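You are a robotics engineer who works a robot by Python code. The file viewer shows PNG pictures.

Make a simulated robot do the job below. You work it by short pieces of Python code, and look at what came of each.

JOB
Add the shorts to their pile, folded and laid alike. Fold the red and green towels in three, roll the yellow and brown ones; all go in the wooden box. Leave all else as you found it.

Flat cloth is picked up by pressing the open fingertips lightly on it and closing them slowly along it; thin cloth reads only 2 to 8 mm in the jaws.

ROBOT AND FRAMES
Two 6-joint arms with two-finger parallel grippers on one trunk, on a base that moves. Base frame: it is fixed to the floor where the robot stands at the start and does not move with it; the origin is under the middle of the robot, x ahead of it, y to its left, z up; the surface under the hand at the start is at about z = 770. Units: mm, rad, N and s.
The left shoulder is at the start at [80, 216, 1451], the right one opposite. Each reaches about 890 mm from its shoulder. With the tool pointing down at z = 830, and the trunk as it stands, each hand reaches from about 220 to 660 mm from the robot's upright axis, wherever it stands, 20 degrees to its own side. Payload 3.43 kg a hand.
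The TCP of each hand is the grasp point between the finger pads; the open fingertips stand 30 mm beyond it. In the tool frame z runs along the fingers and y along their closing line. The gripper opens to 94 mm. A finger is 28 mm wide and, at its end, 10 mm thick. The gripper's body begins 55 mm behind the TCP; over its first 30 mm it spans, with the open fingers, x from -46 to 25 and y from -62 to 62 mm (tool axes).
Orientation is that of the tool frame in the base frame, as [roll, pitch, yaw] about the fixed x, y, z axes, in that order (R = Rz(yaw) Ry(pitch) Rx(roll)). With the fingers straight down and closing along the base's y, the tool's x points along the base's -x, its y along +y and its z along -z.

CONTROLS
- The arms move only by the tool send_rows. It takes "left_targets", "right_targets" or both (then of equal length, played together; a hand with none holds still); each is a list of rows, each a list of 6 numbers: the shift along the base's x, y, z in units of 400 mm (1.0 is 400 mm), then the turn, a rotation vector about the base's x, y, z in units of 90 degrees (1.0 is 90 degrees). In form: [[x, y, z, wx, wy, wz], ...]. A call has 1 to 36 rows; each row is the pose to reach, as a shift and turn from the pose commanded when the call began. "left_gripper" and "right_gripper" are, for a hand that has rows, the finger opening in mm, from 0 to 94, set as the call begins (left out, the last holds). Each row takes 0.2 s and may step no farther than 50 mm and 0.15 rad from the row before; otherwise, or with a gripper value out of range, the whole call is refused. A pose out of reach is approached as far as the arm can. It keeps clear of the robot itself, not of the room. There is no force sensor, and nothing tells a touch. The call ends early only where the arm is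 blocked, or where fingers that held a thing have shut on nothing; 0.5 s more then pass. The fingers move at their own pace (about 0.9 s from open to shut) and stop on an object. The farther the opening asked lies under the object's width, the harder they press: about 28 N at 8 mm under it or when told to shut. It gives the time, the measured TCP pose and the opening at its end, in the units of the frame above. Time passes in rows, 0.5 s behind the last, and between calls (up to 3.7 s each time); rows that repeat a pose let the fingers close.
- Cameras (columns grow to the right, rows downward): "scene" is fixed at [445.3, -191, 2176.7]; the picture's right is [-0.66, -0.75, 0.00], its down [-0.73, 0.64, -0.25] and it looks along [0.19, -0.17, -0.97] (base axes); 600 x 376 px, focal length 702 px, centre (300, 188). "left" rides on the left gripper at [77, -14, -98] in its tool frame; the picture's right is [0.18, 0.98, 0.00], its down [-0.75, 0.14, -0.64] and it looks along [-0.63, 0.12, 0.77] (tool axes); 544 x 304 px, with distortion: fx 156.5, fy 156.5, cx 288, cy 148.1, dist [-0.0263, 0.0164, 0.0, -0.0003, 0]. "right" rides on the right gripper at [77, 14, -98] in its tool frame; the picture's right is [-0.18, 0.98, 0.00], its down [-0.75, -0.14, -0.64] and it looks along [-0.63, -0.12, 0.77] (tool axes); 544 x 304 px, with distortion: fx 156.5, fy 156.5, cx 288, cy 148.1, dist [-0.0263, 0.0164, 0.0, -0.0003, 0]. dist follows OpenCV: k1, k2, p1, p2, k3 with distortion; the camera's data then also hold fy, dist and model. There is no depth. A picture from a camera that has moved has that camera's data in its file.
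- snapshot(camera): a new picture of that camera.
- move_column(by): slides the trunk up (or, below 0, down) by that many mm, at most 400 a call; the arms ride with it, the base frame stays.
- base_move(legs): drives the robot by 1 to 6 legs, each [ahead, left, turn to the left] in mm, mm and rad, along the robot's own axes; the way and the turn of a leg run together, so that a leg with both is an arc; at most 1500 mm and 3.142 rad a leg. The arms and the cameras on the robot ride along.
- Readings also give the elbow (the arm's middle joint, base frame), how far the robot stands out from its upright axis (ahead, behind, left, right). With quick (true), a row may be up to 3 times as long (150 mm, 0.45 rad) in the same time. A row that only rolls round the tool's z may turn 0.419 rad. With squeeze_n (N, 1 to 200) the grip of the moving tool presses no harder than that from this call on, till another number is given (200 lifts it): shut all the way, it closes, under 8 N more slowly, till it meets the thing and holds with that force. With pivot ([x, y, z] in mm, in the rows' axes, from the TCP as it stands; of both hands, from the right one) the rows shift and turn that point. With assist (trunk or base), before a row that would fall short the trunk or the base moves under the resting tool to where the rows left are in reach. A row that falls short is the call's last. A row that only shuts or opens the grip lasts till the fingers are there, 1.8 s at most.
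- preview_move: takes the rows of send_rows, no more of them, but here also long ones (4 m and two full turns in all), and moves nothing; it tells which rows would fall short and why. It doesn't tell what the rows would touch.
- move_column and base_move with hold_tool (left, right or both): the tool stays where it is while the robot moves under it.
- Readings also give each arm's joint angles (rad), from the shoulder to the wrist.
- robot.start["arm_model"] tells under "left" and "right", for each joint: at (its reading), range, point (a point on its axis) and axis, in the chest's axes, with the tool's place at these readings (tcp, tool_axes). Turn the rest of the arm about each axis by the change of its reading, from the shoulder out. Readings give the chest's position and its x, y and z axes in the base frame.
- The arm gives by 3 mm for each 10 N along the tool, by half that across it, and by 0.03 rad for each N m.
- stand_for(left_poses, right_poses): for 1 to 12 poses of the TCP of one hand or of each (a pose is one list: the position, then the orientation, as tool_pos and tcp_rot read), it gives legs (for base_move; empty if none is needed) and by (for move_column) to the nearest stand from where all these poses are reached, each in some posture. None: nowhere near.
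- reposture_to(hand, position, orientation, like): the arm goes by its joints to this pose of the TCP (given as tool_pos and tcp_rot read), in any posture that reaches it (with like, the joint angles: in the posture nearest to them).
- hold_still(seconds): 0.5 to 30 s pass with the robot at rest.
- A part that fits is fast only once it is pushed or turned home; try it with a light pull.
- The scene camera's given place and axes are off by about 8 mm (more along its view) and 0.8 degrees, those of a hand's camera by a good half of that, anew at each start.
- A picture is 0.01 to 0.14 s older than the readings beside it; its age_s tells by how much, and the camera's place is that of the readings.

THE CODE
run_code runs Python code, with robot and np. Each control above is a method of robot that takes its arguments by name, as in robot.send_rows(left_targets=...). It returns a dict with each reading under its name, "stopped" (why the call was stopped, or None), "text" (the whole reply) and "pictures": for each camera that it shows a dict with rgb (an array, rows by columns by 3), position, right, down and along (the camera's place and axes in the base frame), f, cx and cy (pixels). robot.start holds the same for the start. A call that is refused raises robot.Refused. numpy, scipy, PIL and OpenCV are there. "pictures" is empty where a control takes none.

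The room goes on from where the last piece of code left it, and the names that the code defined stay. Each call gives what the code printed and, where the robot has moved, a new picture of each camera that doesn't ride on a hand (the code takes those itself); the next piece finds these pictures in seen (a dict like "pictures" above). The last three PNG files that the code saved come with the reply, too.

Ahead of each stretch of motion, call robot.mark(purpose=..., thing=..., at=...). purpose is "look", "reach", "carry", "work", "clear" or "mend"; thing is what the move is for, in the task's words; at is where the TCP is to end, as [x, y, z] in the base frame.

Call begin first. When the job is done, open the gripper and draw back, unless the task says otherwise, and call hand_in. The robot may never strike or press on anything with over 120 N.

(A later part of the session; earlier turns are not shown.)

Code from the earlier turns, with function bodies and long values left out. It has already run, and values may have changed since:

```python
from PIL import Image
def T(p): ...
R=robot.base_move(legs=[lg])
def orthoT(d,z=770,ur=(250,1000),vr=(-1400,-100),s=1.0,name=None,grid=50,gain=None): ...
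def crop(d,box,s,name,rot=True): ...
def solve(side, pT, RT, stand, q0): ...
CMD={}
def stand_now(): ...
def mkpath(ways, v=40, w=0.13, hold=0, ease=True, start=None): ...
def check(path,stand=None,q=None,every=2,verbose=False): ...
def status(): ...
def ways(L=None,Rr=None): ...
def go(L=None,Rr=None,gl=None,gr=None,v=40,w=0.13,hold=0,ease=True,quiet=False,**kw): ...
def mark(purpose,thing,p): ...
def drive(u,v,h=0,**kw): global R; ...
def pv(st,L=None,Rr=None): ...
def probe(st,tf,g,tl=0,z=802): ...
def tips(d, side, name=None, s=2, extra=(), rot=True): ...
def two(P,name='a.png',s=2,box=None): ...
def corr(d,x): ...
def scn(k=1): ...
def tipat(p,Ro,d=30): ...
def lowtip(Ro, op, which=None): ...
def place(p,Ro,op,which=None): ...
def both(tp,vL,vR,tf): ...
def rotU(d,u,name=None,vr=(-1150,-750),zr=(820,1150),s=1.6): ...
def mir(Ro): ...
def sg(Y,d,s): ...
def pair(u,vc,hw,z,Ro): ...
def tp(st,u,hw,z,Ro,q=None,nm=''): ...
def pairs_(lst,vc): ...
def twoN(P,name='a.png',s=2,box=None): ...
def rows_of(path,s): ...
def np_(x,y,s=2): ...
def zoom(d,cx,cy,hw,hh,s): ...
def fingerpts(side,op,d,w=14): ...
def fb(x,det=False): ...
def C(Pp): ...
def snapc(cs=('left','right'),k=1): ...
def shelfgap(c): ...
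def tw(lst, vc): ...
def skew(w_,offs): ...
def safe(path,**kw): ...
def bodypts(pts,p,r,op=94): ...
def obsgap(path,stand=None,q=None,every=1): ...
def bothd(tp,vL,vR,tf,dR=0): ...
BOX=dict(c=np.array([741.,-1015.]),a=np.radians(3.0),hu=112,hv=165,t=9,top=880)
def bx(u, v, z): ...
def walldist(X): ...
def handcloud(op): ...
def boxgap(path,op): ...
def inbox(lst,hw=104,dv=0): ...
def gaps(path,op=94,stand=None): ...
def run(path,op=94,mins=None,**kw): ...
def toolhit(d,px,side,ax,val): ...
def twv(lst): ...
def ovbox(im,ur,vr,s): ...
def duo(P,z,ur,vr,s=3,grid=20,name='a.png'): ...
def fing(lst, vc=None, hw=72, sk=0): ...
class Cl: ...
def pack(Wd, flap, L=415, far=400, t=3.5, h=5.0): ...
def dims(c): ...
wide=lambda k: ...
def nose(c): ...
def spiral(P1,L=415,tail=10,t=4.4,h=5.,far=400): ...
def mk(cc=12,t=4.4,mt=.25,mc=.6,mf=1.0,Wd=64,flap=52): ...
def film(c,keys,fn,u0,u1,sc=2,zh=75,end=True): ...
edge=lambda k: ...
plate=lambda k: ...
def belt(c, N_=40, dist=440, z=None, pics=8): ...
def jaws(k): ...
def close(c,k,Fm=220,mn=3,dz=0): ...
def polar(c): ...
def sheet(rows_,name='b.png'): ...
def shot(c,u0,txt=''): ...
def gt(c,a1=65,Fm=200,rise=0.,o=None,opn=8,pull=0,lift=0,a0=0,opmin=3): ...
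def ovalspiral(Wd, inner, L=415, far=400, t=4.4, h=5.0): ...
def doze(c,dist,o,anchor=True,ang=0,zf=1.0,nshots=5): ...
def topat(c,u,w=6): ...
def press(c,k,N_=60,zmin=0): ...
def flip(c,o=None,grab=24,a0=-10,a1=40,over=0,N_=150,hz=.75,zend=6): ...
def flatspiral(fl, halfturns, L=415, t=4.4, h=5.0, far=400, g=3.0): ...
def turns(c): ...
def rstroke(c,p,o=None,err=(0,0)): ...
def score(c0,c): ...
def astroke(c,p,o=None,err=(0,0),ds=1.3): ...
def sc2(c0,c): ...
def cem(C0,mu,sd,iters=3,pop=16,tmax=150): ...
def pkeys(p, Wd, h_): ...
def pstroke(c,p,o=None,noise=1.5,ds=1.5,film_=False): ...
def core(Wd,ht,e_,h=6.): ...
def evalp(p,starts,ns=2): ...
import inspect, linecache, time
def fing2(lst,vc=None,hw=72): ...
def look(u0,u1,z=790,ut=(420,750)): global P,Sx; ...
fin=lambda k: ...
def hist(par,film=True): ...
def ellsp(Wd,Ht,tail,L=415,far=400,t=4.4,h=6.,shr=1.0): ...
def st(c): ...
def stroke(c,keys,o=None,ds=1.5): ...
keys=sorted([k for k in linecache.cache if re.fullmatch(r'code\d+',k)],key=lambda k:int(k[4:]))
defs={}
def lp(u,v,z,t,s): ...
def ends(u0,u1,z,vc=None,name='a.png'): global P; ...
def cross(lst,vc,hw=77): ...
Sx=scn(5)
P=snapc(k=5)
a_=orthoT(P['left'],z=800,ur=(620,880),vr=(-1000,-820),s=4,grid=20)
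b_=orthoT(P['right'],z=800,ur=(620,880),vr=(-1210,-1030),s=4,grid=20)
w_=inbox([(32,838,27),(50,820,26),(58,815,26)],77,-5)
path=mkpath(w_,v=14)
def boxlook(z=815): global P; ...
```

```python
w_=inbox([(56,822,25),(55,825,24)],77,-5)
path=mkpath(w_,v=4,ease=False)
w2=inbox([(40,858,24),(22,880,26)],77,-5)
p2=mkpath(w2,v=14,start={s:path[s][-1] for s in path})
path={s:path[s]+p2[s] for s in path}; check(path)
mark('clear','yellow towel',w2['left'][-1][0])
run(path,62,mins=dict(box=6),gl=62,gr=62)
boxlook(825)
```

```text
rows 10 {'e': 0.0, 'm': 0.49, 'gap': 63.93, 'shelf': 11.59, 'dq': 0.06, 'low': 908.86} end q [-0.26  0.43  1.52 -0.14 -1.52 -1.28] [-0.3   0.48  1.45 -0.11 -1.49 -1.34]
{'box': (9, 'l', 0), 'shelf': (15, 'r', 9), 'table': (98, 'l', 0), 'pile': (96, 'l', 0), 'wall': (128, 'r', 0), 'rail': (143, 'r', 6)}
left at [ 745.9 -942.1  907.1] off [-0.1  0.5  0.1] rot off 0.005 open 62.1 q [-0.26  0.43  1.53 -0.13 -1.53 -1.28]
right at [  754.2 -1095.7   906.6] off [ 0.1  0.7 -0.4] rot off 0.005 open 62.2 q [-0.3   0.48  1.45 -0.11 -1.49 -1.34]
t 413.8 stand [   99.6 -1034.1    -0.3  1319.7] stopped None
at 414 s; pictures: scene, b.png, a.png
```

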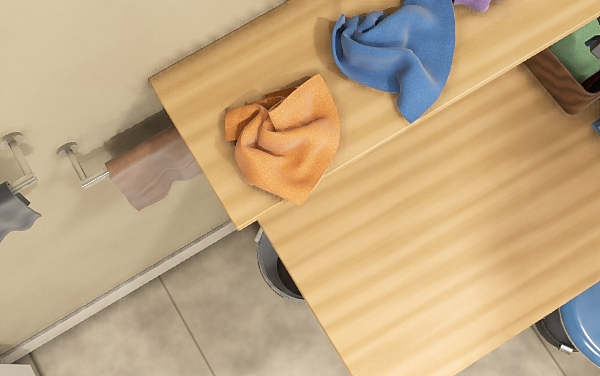

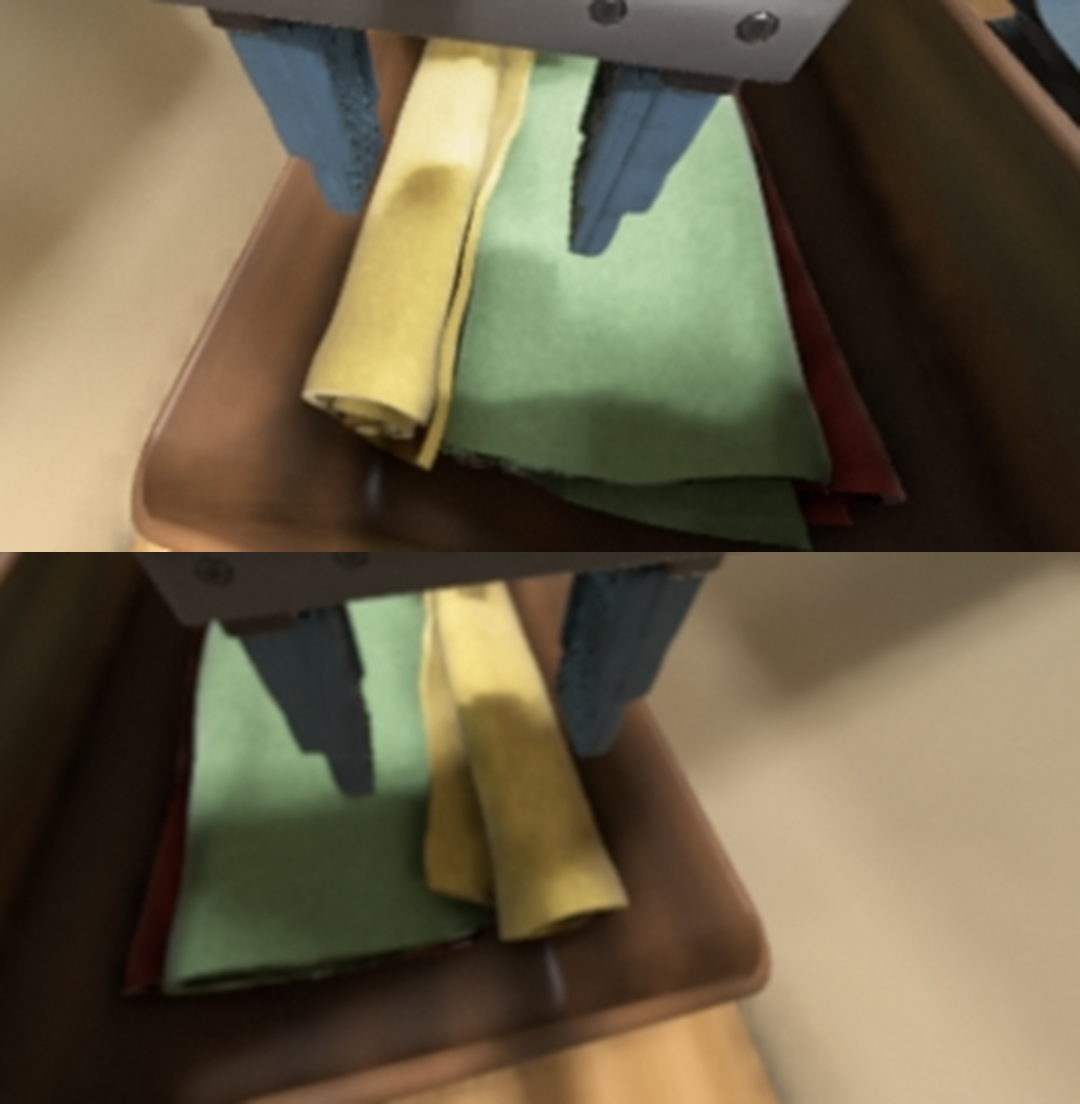

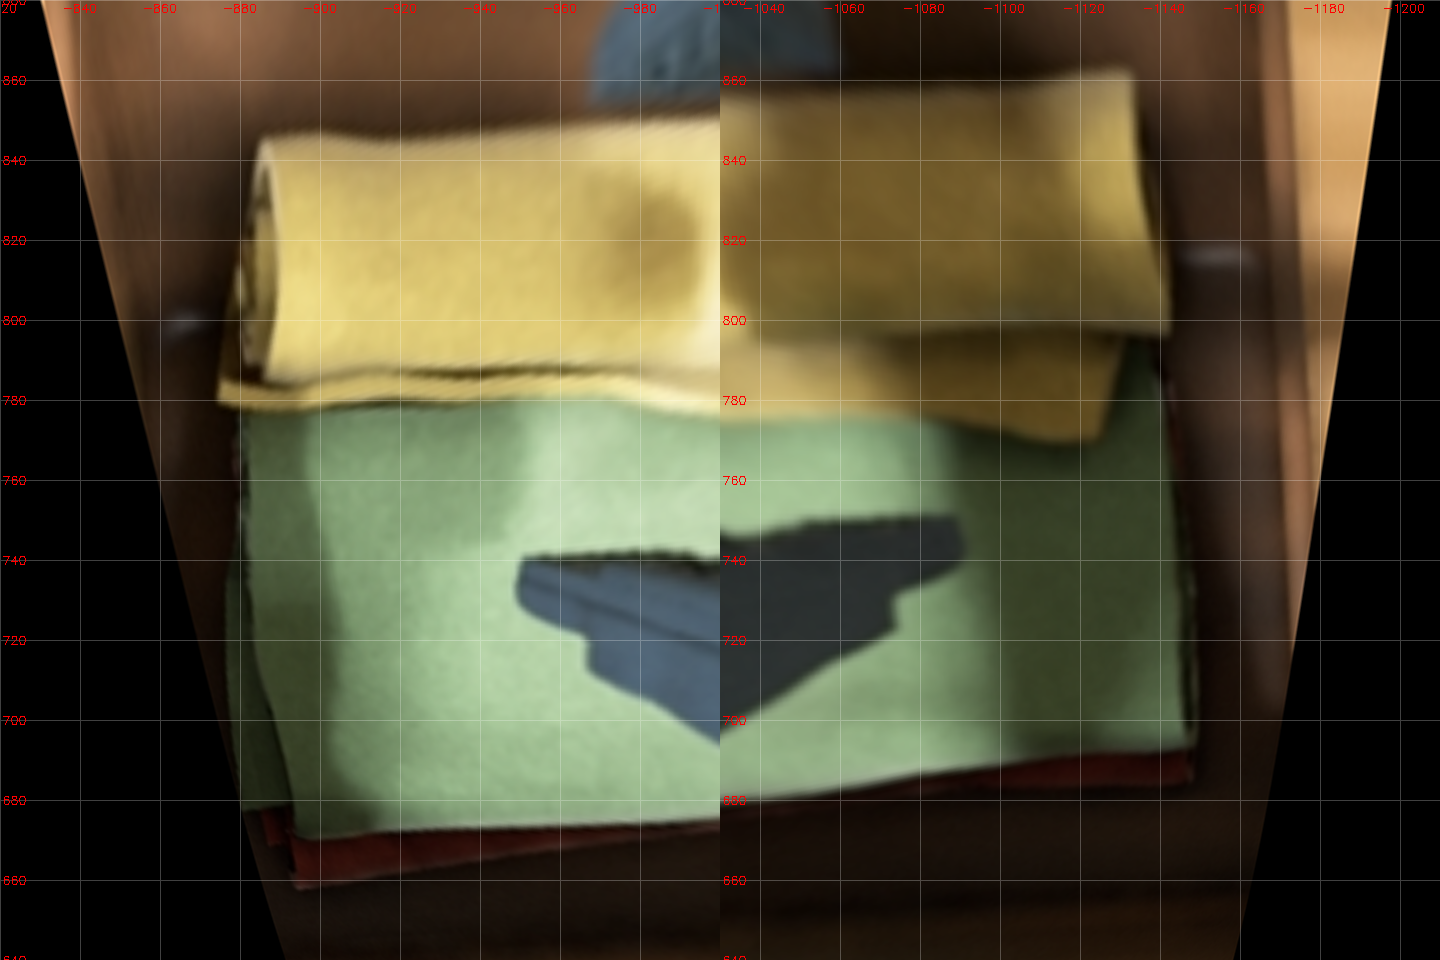

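```python
P=snapc(k=8); crop(P['left'],(185,225,265,290),12,'a.png')
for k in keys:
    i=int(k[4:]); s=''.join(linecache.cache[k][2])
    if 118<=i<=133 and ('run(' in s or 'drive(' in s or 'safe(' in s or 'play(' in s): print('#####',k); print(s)
```

```text
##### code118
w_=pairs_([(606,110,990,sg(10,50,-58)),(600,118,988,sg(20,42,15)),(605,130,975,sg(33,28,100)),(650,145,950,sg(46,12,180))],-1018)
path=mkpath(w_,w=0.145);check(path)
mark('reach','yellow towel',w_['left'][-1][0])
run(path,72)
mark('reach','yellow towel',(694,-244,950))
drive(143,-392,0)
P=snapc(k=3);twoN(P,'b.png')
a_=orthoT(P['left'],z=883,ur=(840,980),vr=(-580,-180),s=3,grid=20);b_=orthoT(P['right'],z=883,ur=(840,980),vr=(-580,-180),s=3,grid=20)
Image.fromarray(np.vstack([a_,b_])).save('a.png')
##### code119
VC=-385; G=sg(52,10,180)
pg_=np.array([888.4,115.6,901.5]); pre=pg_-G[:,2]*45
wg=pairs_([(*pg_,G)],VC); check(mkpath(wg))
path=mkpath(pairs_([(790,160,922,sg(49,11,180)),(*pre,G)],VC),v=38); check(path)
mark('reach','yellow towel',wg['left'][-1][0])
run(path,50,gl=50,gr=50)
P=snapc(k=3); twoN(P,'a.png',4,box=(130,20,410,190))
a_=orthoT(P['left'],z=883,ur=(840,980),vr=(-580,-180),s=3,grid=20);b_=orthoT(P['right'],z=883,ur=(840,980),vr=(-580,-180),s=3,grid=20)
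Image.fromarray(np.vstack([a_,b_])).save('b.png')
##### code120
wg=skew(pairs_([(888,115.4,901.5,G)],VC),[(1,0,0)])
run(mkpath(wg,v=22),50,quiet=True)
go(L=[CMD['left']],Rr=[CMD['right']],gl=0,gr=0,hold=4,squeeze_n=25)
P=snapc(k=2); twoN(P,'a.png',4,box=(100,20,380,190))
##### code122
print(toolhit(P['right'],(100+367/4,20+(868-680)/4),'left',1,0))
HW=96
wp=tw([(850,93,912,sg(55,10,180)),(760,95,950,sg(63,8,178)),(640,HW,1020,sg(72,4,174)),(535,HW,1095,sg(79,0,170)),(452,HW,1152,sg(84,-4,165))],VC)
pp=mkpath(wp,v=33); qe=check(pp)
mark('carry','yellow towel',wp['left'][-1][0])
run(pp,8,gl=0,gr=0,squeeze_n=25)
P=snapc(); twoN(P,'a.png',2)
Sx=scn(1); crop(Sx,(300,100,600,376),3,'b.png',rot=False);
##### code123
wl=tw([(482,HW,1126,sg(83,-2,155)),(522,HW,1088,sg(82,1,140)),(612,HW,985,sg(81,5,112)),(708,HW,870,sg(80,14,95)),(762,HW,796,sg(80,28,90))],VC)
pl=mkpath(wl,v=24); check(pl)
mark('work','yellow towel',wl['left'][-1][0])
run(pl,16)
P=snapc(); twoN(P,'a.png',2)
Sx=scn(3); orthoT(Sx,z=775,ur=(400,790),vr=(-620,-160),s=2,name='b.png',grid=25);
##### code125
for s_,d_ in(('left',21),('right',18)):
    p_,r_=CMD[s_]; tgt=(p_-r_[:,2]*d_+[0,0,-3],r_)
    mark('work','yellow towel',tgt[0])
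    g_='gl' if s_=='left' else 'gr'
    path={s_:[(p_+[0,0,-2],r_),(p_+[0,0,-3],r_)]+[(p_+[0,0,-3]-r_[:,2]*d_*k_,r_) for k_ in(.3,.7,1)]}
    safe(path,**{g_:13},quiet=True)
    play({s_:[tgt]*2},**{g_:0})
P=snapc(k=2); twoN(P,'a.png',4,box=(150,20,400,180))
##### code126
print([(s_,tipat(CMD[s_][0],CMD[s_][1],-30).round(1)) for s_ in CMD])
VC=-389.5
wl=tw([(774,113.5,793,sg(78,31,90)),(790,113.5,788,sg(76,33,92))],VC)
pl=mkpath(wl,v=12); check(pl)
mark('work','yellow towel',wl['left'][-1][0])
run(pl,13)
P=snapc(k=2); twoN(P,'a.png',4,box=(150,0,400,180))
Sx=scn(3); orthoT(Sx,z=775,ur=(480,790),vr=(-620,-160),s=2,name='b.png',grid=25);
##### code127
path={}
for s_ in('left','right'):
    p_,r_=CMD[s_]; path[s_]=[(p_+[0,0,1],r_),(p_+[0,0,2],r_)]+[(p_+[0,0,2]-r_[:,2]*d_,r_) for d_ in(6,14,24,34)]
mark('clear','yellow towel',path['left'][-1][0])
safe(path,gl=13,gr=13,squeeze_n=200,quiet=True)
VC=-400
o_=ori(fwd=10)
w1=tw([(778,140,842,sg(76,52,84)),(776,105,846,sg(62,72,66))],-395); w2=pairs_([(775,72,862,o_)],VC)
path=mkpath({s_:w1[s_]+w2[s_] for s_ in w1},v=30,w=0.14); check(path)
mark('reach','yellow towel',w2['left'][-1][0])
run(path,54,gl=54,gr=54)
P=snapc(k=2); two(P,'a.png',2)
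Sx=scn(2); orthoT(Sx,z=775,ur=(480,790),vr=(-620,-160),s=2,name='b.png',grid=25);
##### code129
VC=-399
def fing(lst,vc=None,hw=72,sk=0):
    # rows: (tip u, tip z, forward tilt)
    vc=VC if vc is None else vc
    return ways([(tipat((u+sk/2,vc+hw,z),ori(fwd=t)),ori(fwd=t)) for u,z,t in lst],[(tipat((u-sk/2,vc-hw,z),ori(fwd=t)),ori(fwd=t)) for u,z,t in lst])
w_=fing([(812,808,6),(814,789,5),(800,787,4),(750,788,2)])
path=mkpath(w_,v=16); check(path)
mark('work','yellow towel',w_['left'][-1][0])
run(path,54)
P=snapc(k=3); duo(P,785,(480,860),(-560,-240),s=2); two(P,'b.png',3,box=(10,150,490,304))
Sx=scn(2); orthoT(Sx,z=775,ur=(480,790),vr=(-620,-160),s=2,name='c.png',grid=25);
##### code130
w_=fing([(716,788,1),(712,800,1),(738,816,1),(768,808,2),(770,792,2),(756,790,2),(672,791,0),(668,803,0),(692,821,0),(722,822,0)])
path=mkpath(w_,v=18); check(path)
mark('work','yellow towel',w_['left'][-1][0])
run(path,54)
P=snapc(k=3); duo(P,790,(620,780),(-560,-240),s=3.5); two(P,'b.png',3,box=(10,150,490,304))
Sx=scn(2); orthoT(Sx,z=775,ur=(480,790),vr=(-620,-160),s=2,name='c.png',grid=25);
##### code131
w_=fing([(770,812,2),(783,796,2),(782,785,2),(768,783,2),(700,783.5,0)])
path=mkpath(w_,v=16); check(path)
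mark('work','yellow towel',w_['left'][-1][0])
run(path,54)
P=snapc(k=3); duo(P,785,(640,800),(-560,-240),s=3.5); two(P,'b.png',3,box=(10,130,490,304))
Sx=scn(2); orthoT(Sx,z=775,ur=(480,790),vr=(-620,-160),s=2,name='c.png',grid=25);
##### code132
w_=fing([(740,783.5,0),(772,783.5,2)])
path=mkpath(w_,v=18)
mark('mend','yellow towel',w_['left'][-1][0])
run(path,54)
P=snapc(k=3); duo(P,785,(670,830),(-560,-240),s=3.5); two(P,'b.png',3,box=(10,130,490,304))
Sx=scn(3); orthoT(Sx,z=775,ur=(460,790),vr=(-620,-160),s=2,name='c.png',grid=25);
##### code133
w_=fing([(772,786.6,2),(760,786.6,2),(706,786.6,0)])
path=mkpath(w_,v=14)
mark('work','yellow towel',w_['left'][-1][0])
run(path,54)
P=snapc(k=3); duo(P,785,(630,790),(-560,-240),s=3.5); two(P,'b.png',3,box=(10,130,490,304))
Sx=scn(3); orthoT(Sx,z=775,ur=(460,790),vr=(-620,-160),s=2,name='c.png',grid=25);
at 414 s; pictures: a.png
```

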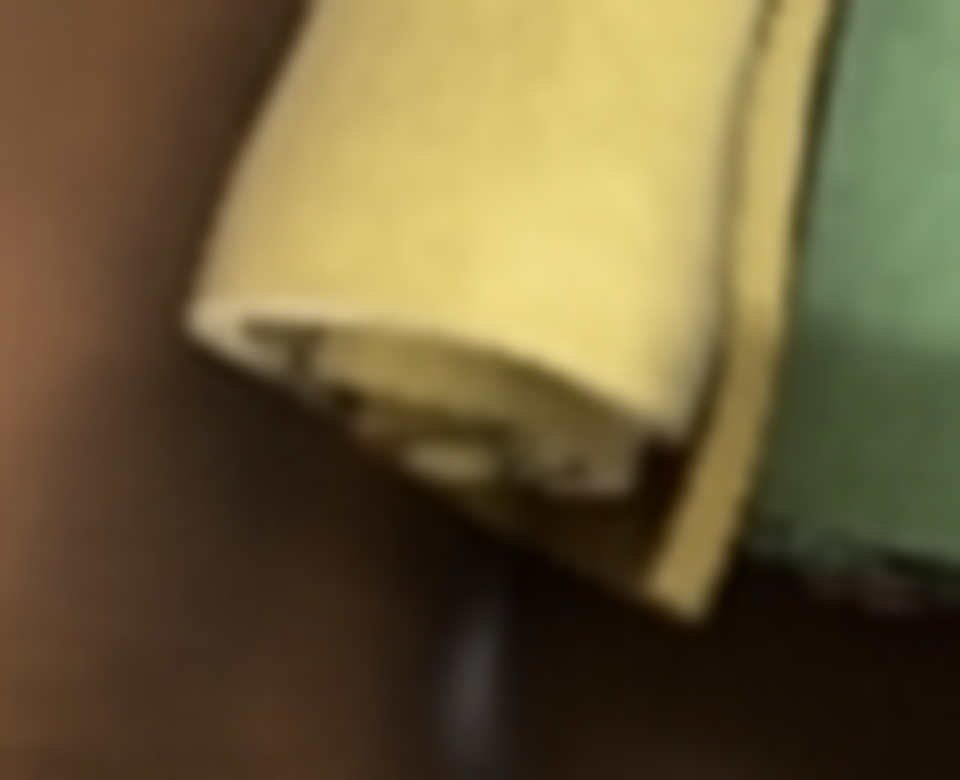

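```python
w1=inbox([(-12,893,33),(-64,925,37),(-122,962,39)],80,-8)
w2=pairs_([(600,108,990,sg(10,48,-58)),(600,118,988,sg(20,42,15)),(605,130,975,sg(33,28,100)),(650,150,950,sg(46,12,180))],-1034)
path=mkpath({s:w1[s]+w2[s] for s in w1},w=0.145); check(path); print(gaps(path,62))
mark('reach','brown towel',w2['left'][-1][0])
run(path,62,gl=50,gr=50)
P=snapc(k=3); twoN(P,'b.png')
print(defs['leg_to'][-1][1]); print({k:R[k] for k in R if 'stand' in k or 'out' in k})
```

```text
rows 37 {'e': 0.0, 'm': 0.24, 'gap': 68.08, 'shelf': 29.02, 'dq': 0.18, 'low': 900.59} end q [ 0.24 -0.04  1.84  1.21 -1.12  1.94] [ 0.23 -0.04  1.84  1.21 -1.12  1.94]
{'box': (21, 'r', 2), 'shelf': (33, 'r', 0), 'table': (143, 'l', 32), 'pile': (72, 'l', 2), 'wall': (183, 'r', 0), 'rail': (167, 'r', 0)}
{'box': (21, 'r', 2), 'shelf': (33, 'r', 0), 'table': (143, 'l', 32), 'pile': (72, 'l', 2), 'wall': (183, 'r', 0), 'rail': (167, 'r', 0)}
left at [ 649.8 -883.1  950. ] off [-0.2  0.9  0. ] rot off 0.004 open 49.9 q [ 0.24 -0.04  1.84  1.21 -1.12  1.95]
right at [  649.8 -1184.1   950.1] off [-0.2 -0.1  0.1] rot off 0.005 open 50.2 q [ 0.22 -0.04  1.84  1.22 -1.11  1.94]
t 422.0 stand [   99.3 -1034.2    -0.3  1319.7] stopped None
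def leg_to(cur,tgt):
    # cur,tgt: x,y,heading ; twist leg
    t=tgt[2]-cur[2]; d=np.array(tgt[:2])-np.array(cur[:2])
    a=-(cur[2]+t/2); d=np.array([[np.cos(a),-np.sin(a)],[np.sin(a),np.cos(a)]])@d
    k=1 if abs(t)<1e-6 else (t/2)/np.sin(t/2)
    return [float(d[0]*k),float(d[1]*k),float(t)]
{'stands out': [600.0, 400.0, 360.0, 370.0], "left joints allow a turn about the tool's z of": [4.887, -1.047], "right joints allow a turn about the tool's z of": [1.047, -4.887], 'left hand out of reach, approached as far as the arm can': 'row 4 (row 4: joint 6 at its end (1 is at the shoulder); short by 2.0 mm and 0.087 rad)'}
at 422 s; pictures: scene, b.png
```

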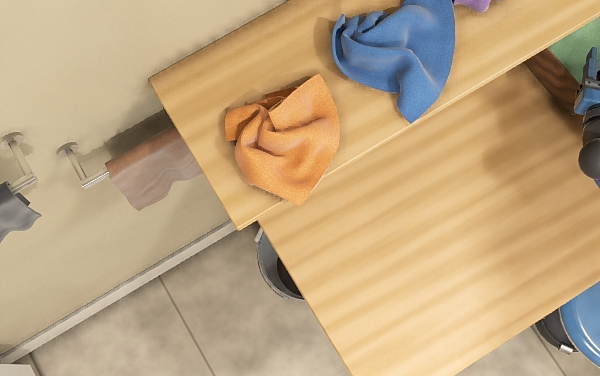

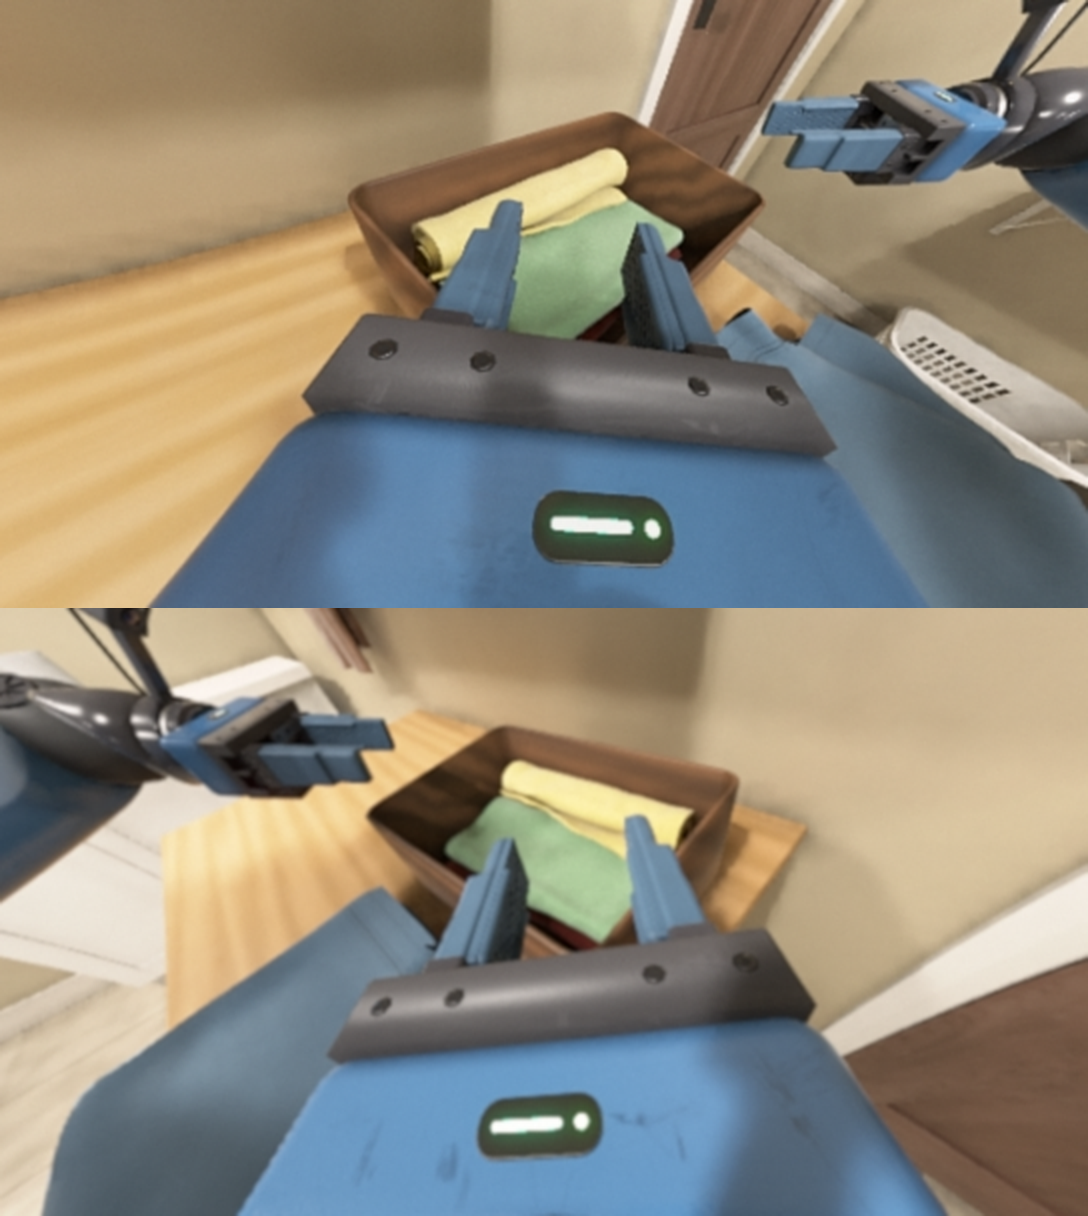

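```python
mark('reach','brown towel',(694,30,950))
drive(143,-125,0)
P=snapc(k=4);twoN(P,'b.png')
a_=orthoT(P['left'],z=884,ur=(840,980),vr=(-310,90),s=3,grid=20);b_=orthoT(P['right'],z=884,ur=(840,980),vr=(-310,90),s=3,grid=20)
Image.fromarray(np.vstack([a_,b_])).save('a.png')
```

```text
left at [690.8  23.  950. ] off [0. 0. 0.] rot off 0.000 open 49.9 q [ 0.24 -0.04  1.85  1.21 -1.12  1.95]
right at [ 693.5 -277.8  949.9] off [0. 0. 0.] rot off 0.000 open 50.2 q [ 0.22 -0.04  1.84  1.22 -1.11  1.94]
t 427.3 stand [ 141.8 -133.     0.2 1319.7] stopped None
at 427 s; pictures: scene, b.png, a.png
```

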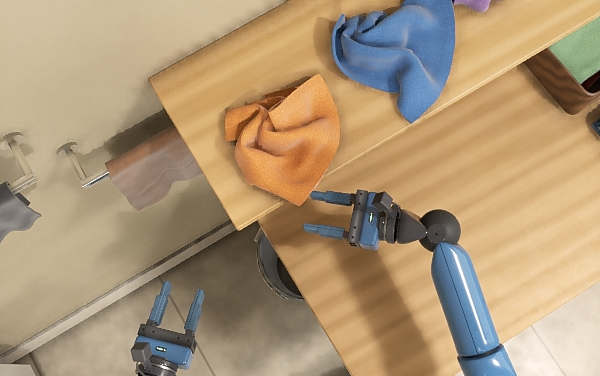

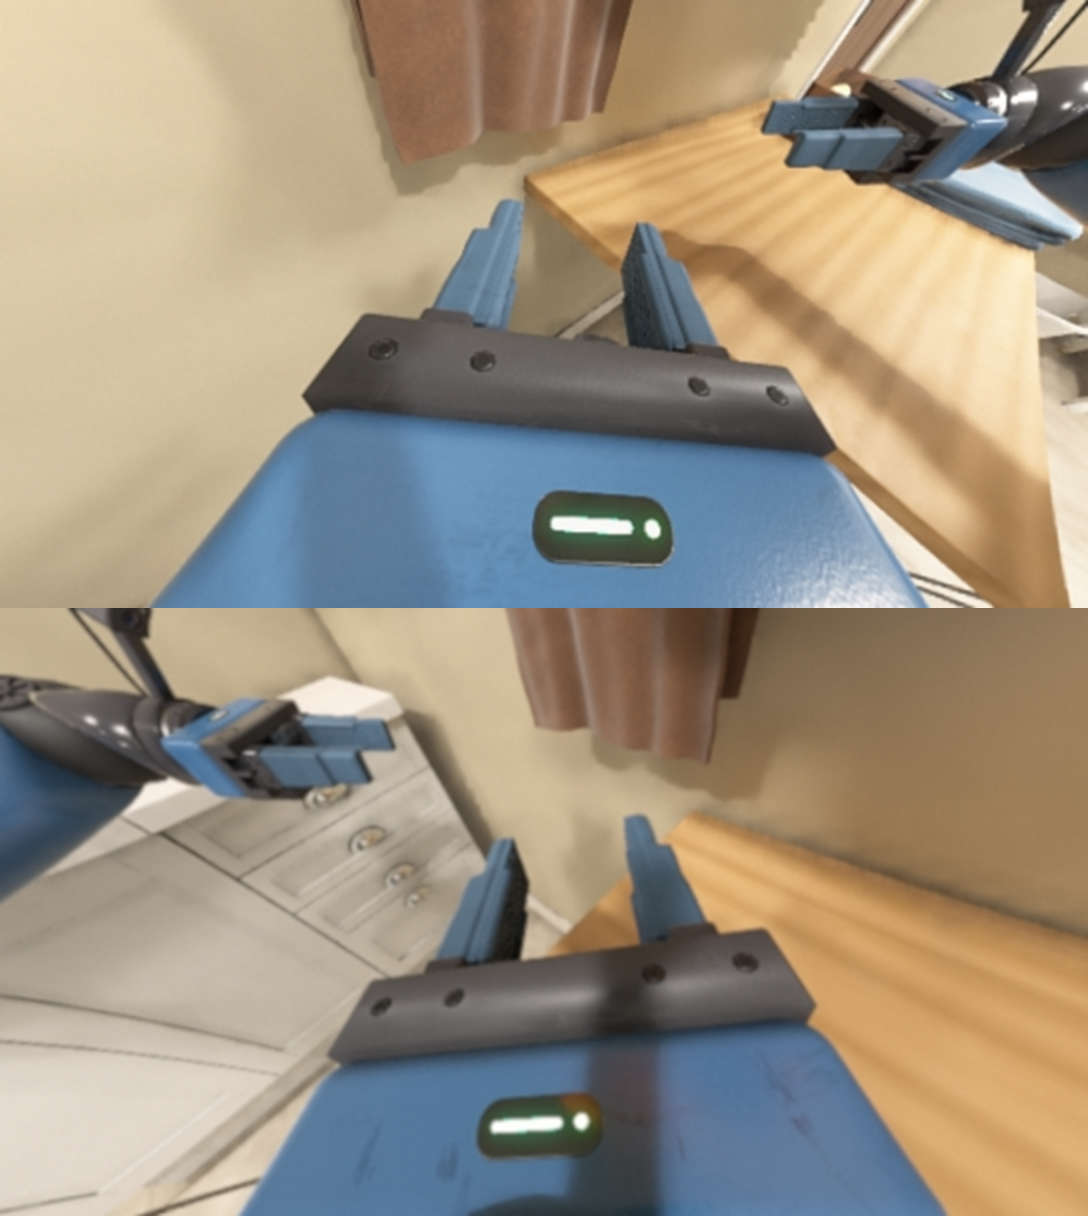

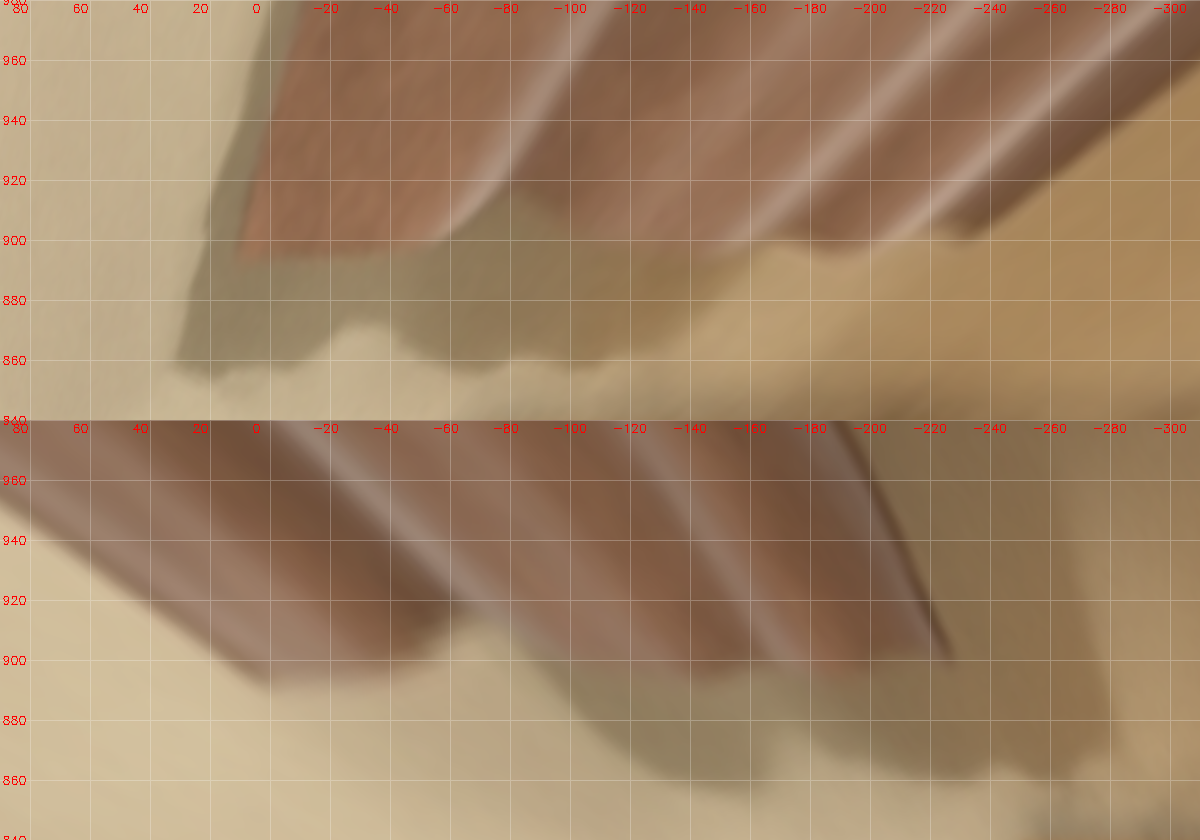

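```python
G=sg(52,10,180); GR=mir(G)
EL=np.array([895,7,897.]); ER=np.array([898,-230,898.])
def gp(E,Gm,dep): return (E+Gm[:,2]*(dep-30),Gm)
VC=-112
mid=pairs_([(790,178,922,sg(49,11,180))],VC)
w_=ways(mid['left']+[gp(EL,G,-22)],mid['right']+[gp(ER,GR,-22)])
path=mkpath(w_,v=38); check(path); check(ways([gp(EL,G,19)],[gp(ER,GR,19)])); print(gaps(ways([gp(EL,G,19)],[gp(ER,GR,19)]),50))
mark('reach','brown towel',gp(EL,G,19)[0])
run(path,50)
P=snapc(k=4); twoN(P,'a.png',4,box=(130,20,410,190))
a_=orthoT(P['left'],z=884,ur=(840,980),vr=(-310,90),s=3,grid=20);b_=orthoT(P['right'],z=884,ur=(840,980),vr=(-310,90),s=3,grid=20)
Image.fromarray(np.vstack([a_,b_])).save('b.png')
```

```text
rows 7 {'e': 0.0, 'm': 0.78, 'gap': 236.68, 'shelf': 85.73, 'dq': 0.18, 'low': 899.55} end q [ 0.23  0.57  0.82  1.46 -1.12  1.45] [ 0.16  0.54  0.87  1.46 -1.05  1.49]
rows 1 {'e': 0.0, 'm': 0.55, 'gap': 173.05, 'shelf': 116.82, 'dq': 0.63, 'low': 892.43} end q [ 0.16  0.69  0.59  1.54 -1.05  1.33] [ 0.09  0.66  0.64  1.54 -0.98  1.36]
{'box': (408, 'r', 0), 'pile': (466, 'r', 0), 'wall': (29, 'r', 0), 'rail': (79, 'r', 0), 'shelf': (117, 'r', 0), 'table': (94, 'r', 0)}
{'box': (372, 'r', 3), 'pile': (408, 'r', 3), 'wall': (54, 'r', 6), 'rail': (90, 'r', 6), 'shelf': (76, 'r', 0), 'table': (101, 'r', 6)}
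left at [863.8  47.9 906.1] off [0.4 0.6 0.1] rot off 0.004 open 49.9 q [ 0.23  0.57  0.82  1.46 -1.12  1.46]
right at [ 866.7 -269.   907.2] off [0.2 1.3 0.2] rot off 0.001 open 50.2 q [ 0.16  0.54  0.88  1.46 -1.04  1.5 ]
t 429.1 stand [ 141.9 -131.9    0.2 1319.7] stopped None
at 429 s; pictures: scene, a.png, b.png
```

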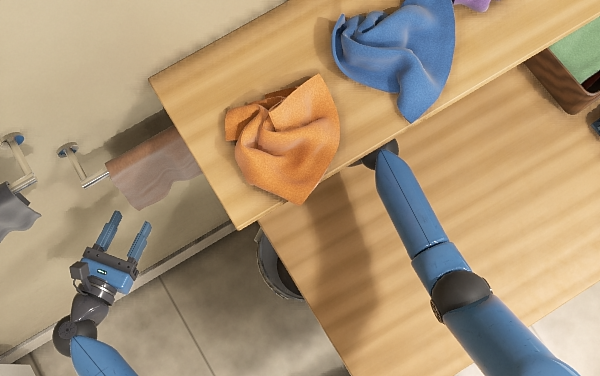

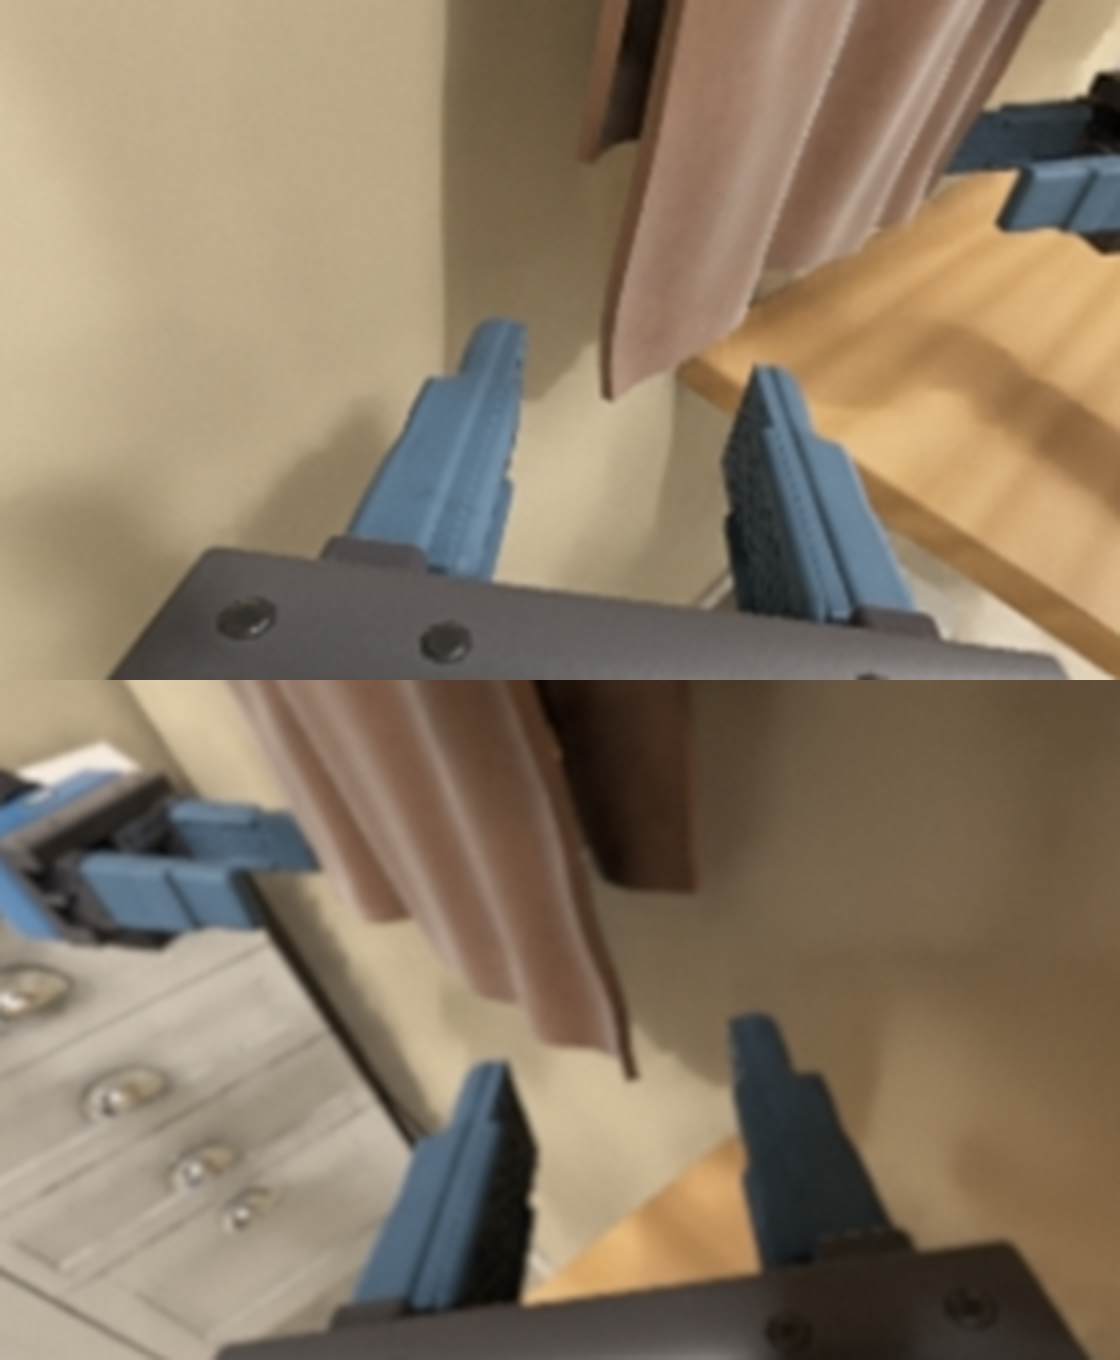

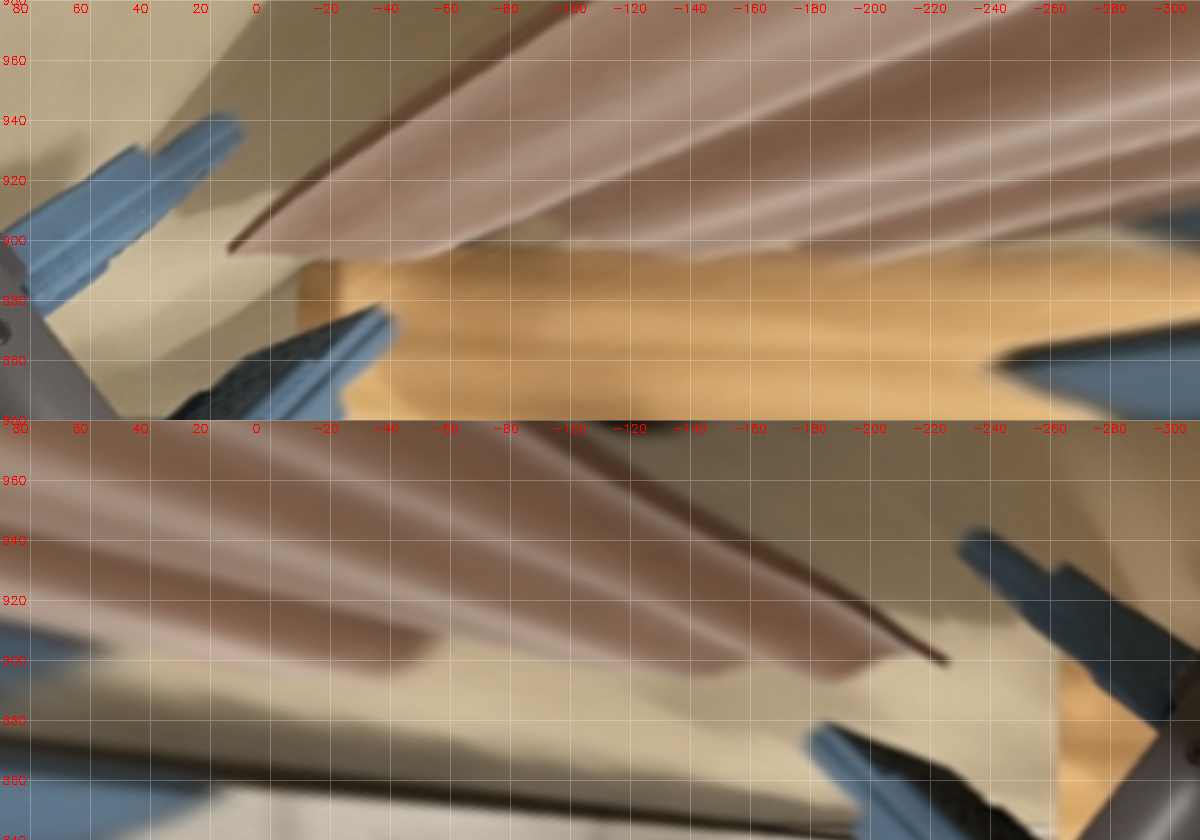

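```python
EL=np.array([897,9,895.]); ER=np.array([898.5,-228,898.])
wg=ways([gp(EL,G,20)],[gp(ER,GR,20)])
run(mkpath(wg,v=20),50,quiet=True)
go(L=[CMD['left']],Rr=[CMD['right']],gl=0,gr=0,hold=4,squeeze_n=25)
P=snapc(k=4); twoN(P,'a.png',4,box=(130,20,410,190)); status()
```

```text
{'box': (385, 'r', 0), 'pile': (439, 'r', 0), 'wall': (28, 'r', 3), 'rail': (79, 'r', 3), 'shelf': (111, 'r', 0), 'table': (94, 'r', 3)}
left at [890.5  18.2 896.7] off [-0.4  1.5 -0. ] rot off 0.006 open 2.9 q [ 0.17  0.7   0.55  1.55 -1.05  1.31]
right at [ 892.4 -235.1  900. ] off [0.  0.6 0.3] rot off 0.004 open 2.9 q [ 0.09  0.65  0.65  1.54 -0.97  1.37]
t 433.4 stand [ 142.  -131.8    0.2 1319.7] stopped None
left at [890.5  18.2 896.7] off [-0.4  1.5 -0. ] rot off 0.006 open 2.9 q [ 0.17  0.7   0.55  1.55 -1.05  1.31]
right at [ 892.4 -235.1  900. ] off [0.  0.6 0.3] rot off 0.004 open 2.9 q [ 0.09  0.65  0.65  1.54 -0.97  1.37]
t 433.4 stand [ 142.  -131.8    0.2 1319.7] stopped None
at 433 s; pictures: scene, a.png
```

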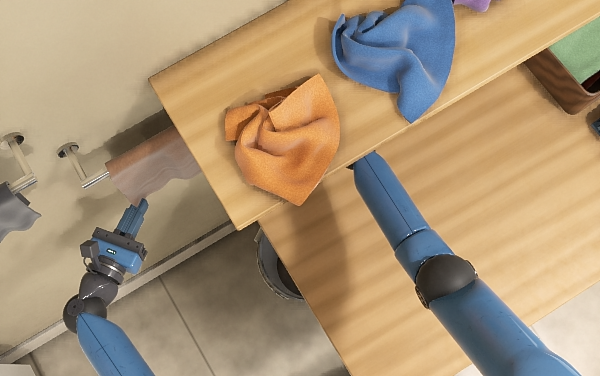

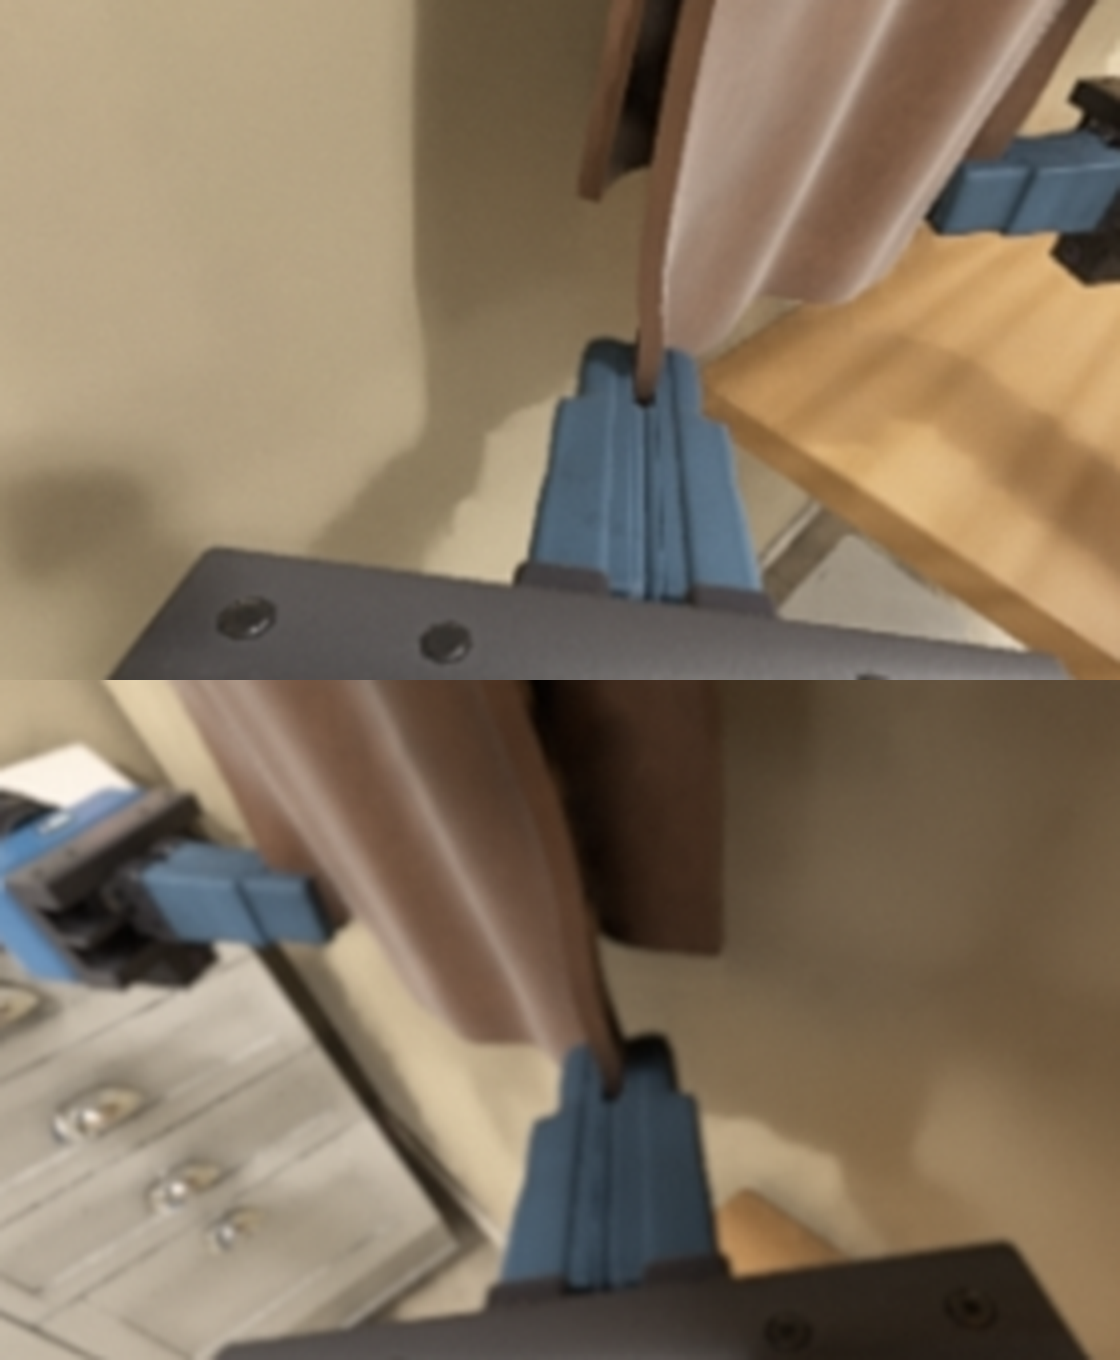

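```python
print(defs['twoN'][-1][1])
print(toolhit(P['left'],(130+645/4,20+403/4),'left',0,13), toolhit(P['right'],(130+610/4,20+(1098-680)/4),'right',0,13))
print([(s_,tipat(CMD[s_][0],CMD[s_][1],-30).round(1)) for s_ in CMD])
VC=-110; HW=106
wp=tw([(850,104,908,sg(56,10,180)),(760,105,948,sg(64,8,178)),(640,HW,1020,sg(73,4,174)),(535,HW,1095,sg(80,0,170)),(452,HW,1152,sg(85,-2,165))],VC)
pp=mkpath(wp,v=33); qe=check(pp); print(gaps(pp,8))
stand=(143,-397,0,stand_now()[3])
for Y_ in (85,88):
  for u_,z_,s_ in [(452,1152,165),(470,1120,90),(490,1090,0),(520,1050,-90),(520,1050,-130)]:
    a=solve('left',*tw([(u_,HW,z_,sg(Y_,0,s_))],-397)['left'][0],stand,np.r_[qe['left'][:5],qe['left'][5]-np.radians(165-s_)]); print(Y_,u_,z_,s_,a[0].round(2),round(a[1],1),round(a[2],2))
```

```text
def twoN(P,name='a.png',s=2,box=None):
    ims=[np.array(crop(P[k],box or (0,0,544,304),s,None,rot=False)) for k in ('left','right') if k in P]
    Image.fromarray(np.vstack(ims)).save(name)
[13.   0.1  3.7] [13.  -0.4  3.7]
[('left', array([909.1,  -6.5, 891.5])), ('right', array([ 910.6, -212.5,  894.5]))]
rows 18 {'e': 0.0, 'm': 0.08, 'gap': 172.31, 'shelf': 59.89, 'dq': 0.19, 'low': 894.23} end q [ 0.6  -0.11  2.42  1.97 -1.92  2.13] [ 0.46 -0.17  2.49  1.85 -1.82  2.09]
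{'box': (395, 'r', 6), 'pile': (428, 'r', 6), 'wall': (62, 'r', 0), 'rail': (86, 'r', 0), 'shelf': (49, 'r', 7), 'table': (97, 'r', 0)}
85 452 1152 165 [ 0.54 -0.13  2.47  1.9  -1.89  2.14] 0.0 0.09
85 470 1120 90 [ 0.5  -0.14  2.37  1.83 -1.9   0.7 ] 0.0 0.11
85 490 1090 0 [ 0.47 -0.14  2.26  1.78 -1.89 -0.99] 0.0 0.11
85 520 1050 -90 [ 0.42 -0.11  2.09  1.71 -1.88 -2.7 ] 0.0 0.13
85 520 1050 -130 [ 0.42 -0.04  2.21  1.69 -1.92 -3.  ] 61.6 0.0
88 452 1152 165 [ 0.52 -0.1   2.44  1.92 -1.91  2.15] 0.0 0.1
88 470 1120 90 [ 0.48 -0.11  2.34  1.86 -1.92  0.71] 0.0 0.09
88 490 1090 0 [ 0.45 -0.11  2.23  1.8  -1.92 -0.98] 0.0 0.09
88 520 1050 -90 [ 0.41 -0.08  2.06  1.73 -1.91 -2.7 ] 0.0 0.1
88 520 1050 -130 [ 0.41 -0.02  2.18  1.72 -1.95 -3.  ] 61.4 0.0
at 433 s; pictures: none, as the robot has not moved
```

```python
HW=102.5
for u_ in (620,700,760):
  for Y_,d_ in ((84,10),(82,20),(80,28),(76,33)):
    a=solve('left',*tw([(u_,HW,795,sg(Y_,d_,0))],-397)['left'][0],stand,np.array([.4,.3,1.4,1.5,-1.6,-1.2]))
    w2=tw([(u_,HW,795,sg(Y_,d_,-75))],-397)
    print(u_,Y_,d_,a[0].round(2),round(a[1],1),'s min %.0f'%np.degrees(-2.95-a[0][5]),gaps(w2,8)['table'])
wp=tw([(850,102,908,sg(56,10,180)),(760,HW,948,sg(64,8,178)),(640,HW,1020,sg(73,4,174)),(535,HW,1095,sg(80,0,170)),(458,HW,1152,sg(85,-2,165))],VC)
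pp=mkpath(wp,v=33); qe=check(pp)
mark('carry','brown towel',wp['left'][-1][0])
run(pp,8,gl=0,gr=0,squeeze_n=25)
P=snapc(k=2); twoN(P,'a.png',2)
```

```text
620 84 10 [ 0.3   0.18  1.08  1.34 -1.7  -1.92] 0.0 s min -59 (-26, 'l', 0)
620 82 20 [ 0.28  0.1   1.31  1.2  -1.65 -1.77] 0.0 s min -68 (-8, 'r', 0)
620 80 28 [ 0.25  0.06  1.46  1.08 -1.61 -1.65] 0.0 s min -74 (6, 'l', 0)
620 76 33 [ 0.22  0.01  1.57  0.99 -1.55 -1.55] 0.0 s min -80 (16, 'r', 0)
700 84 10 [ 0.25  0.5   0.57  1.35 -1.62 -2.09] 0.0 s min -50 (-26, 'l', 0)
700 82 20 [ 0.23  0.36  0.95  1.21 -1.57 -1.85] 0.0 s min -63 (-8, 'r', 0)
700 80 28 [ 0.2   0.29  1.14  1.08 -1.53 -1.7 ] 0.0 s min -72 (6, 'l', 0)
700 76 33 [ 0.18  0.24  1.28  1.   -1.49 -1.58] 0.0 s min -79 (16, 'r', 0)
760 84 10 [ 0.22  0.72  0.22  1.35 -1.49 -2.21] 21.7 s min -43 (-26, 'l', 0)
760 82 20 [ 0.21  0.69  0.37  1.23 -1.46 -2.08] 0.0 s min -50 (-8, 'r', 0)
760 80 28 [ 0.18  0.52  0.79  1.1  -1.45 -1.81] 0.0 s min -65 (6, 'l', 0)
760 76 33 [ 0.16  0.44  0.98  1.01 -1.42 -1.65] 0.0 s min -74 (16, 'r', 0)
rows 17 {'e': 0.0, 'm': 0.09, 'gap': 170.4, 'shelf': 58.02, 'dq': 0.2, 'low': 894.46} end q [ 0.58 -0.1   2.42  1.95 -1.9   2.13] [ 0.44 -0.16  2.48  1.84 -1.8   2.09]
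{'box': (397, 'r', 5), 'pile': (431, 'r', 6), 'wall': (63, 'r', 0), 'rail': (86, 'r', 0), 'shelf': (49, 'r', 6), 'table': (97, 'r', 0)}
left at [ 454.6   22.8 1150.6] off [-0.8  0.5 -0.4] rot off 0.002 open 2.9 q [ 0.58 -0.1   2.42  1.95 -1.9   2.13]
right at [ 455.1 -242.4 1151. ] off [-0.3 -0.1  0. ] rot off 0.004 open 2.9 q [ 0.44 -0.16  2.48  1.84 -1.8   2.09]
t 437.5 stand [ 141.8 -131.8    0.2 1319.7] stopped None
at 439 s; pictures: scene, a.png
```

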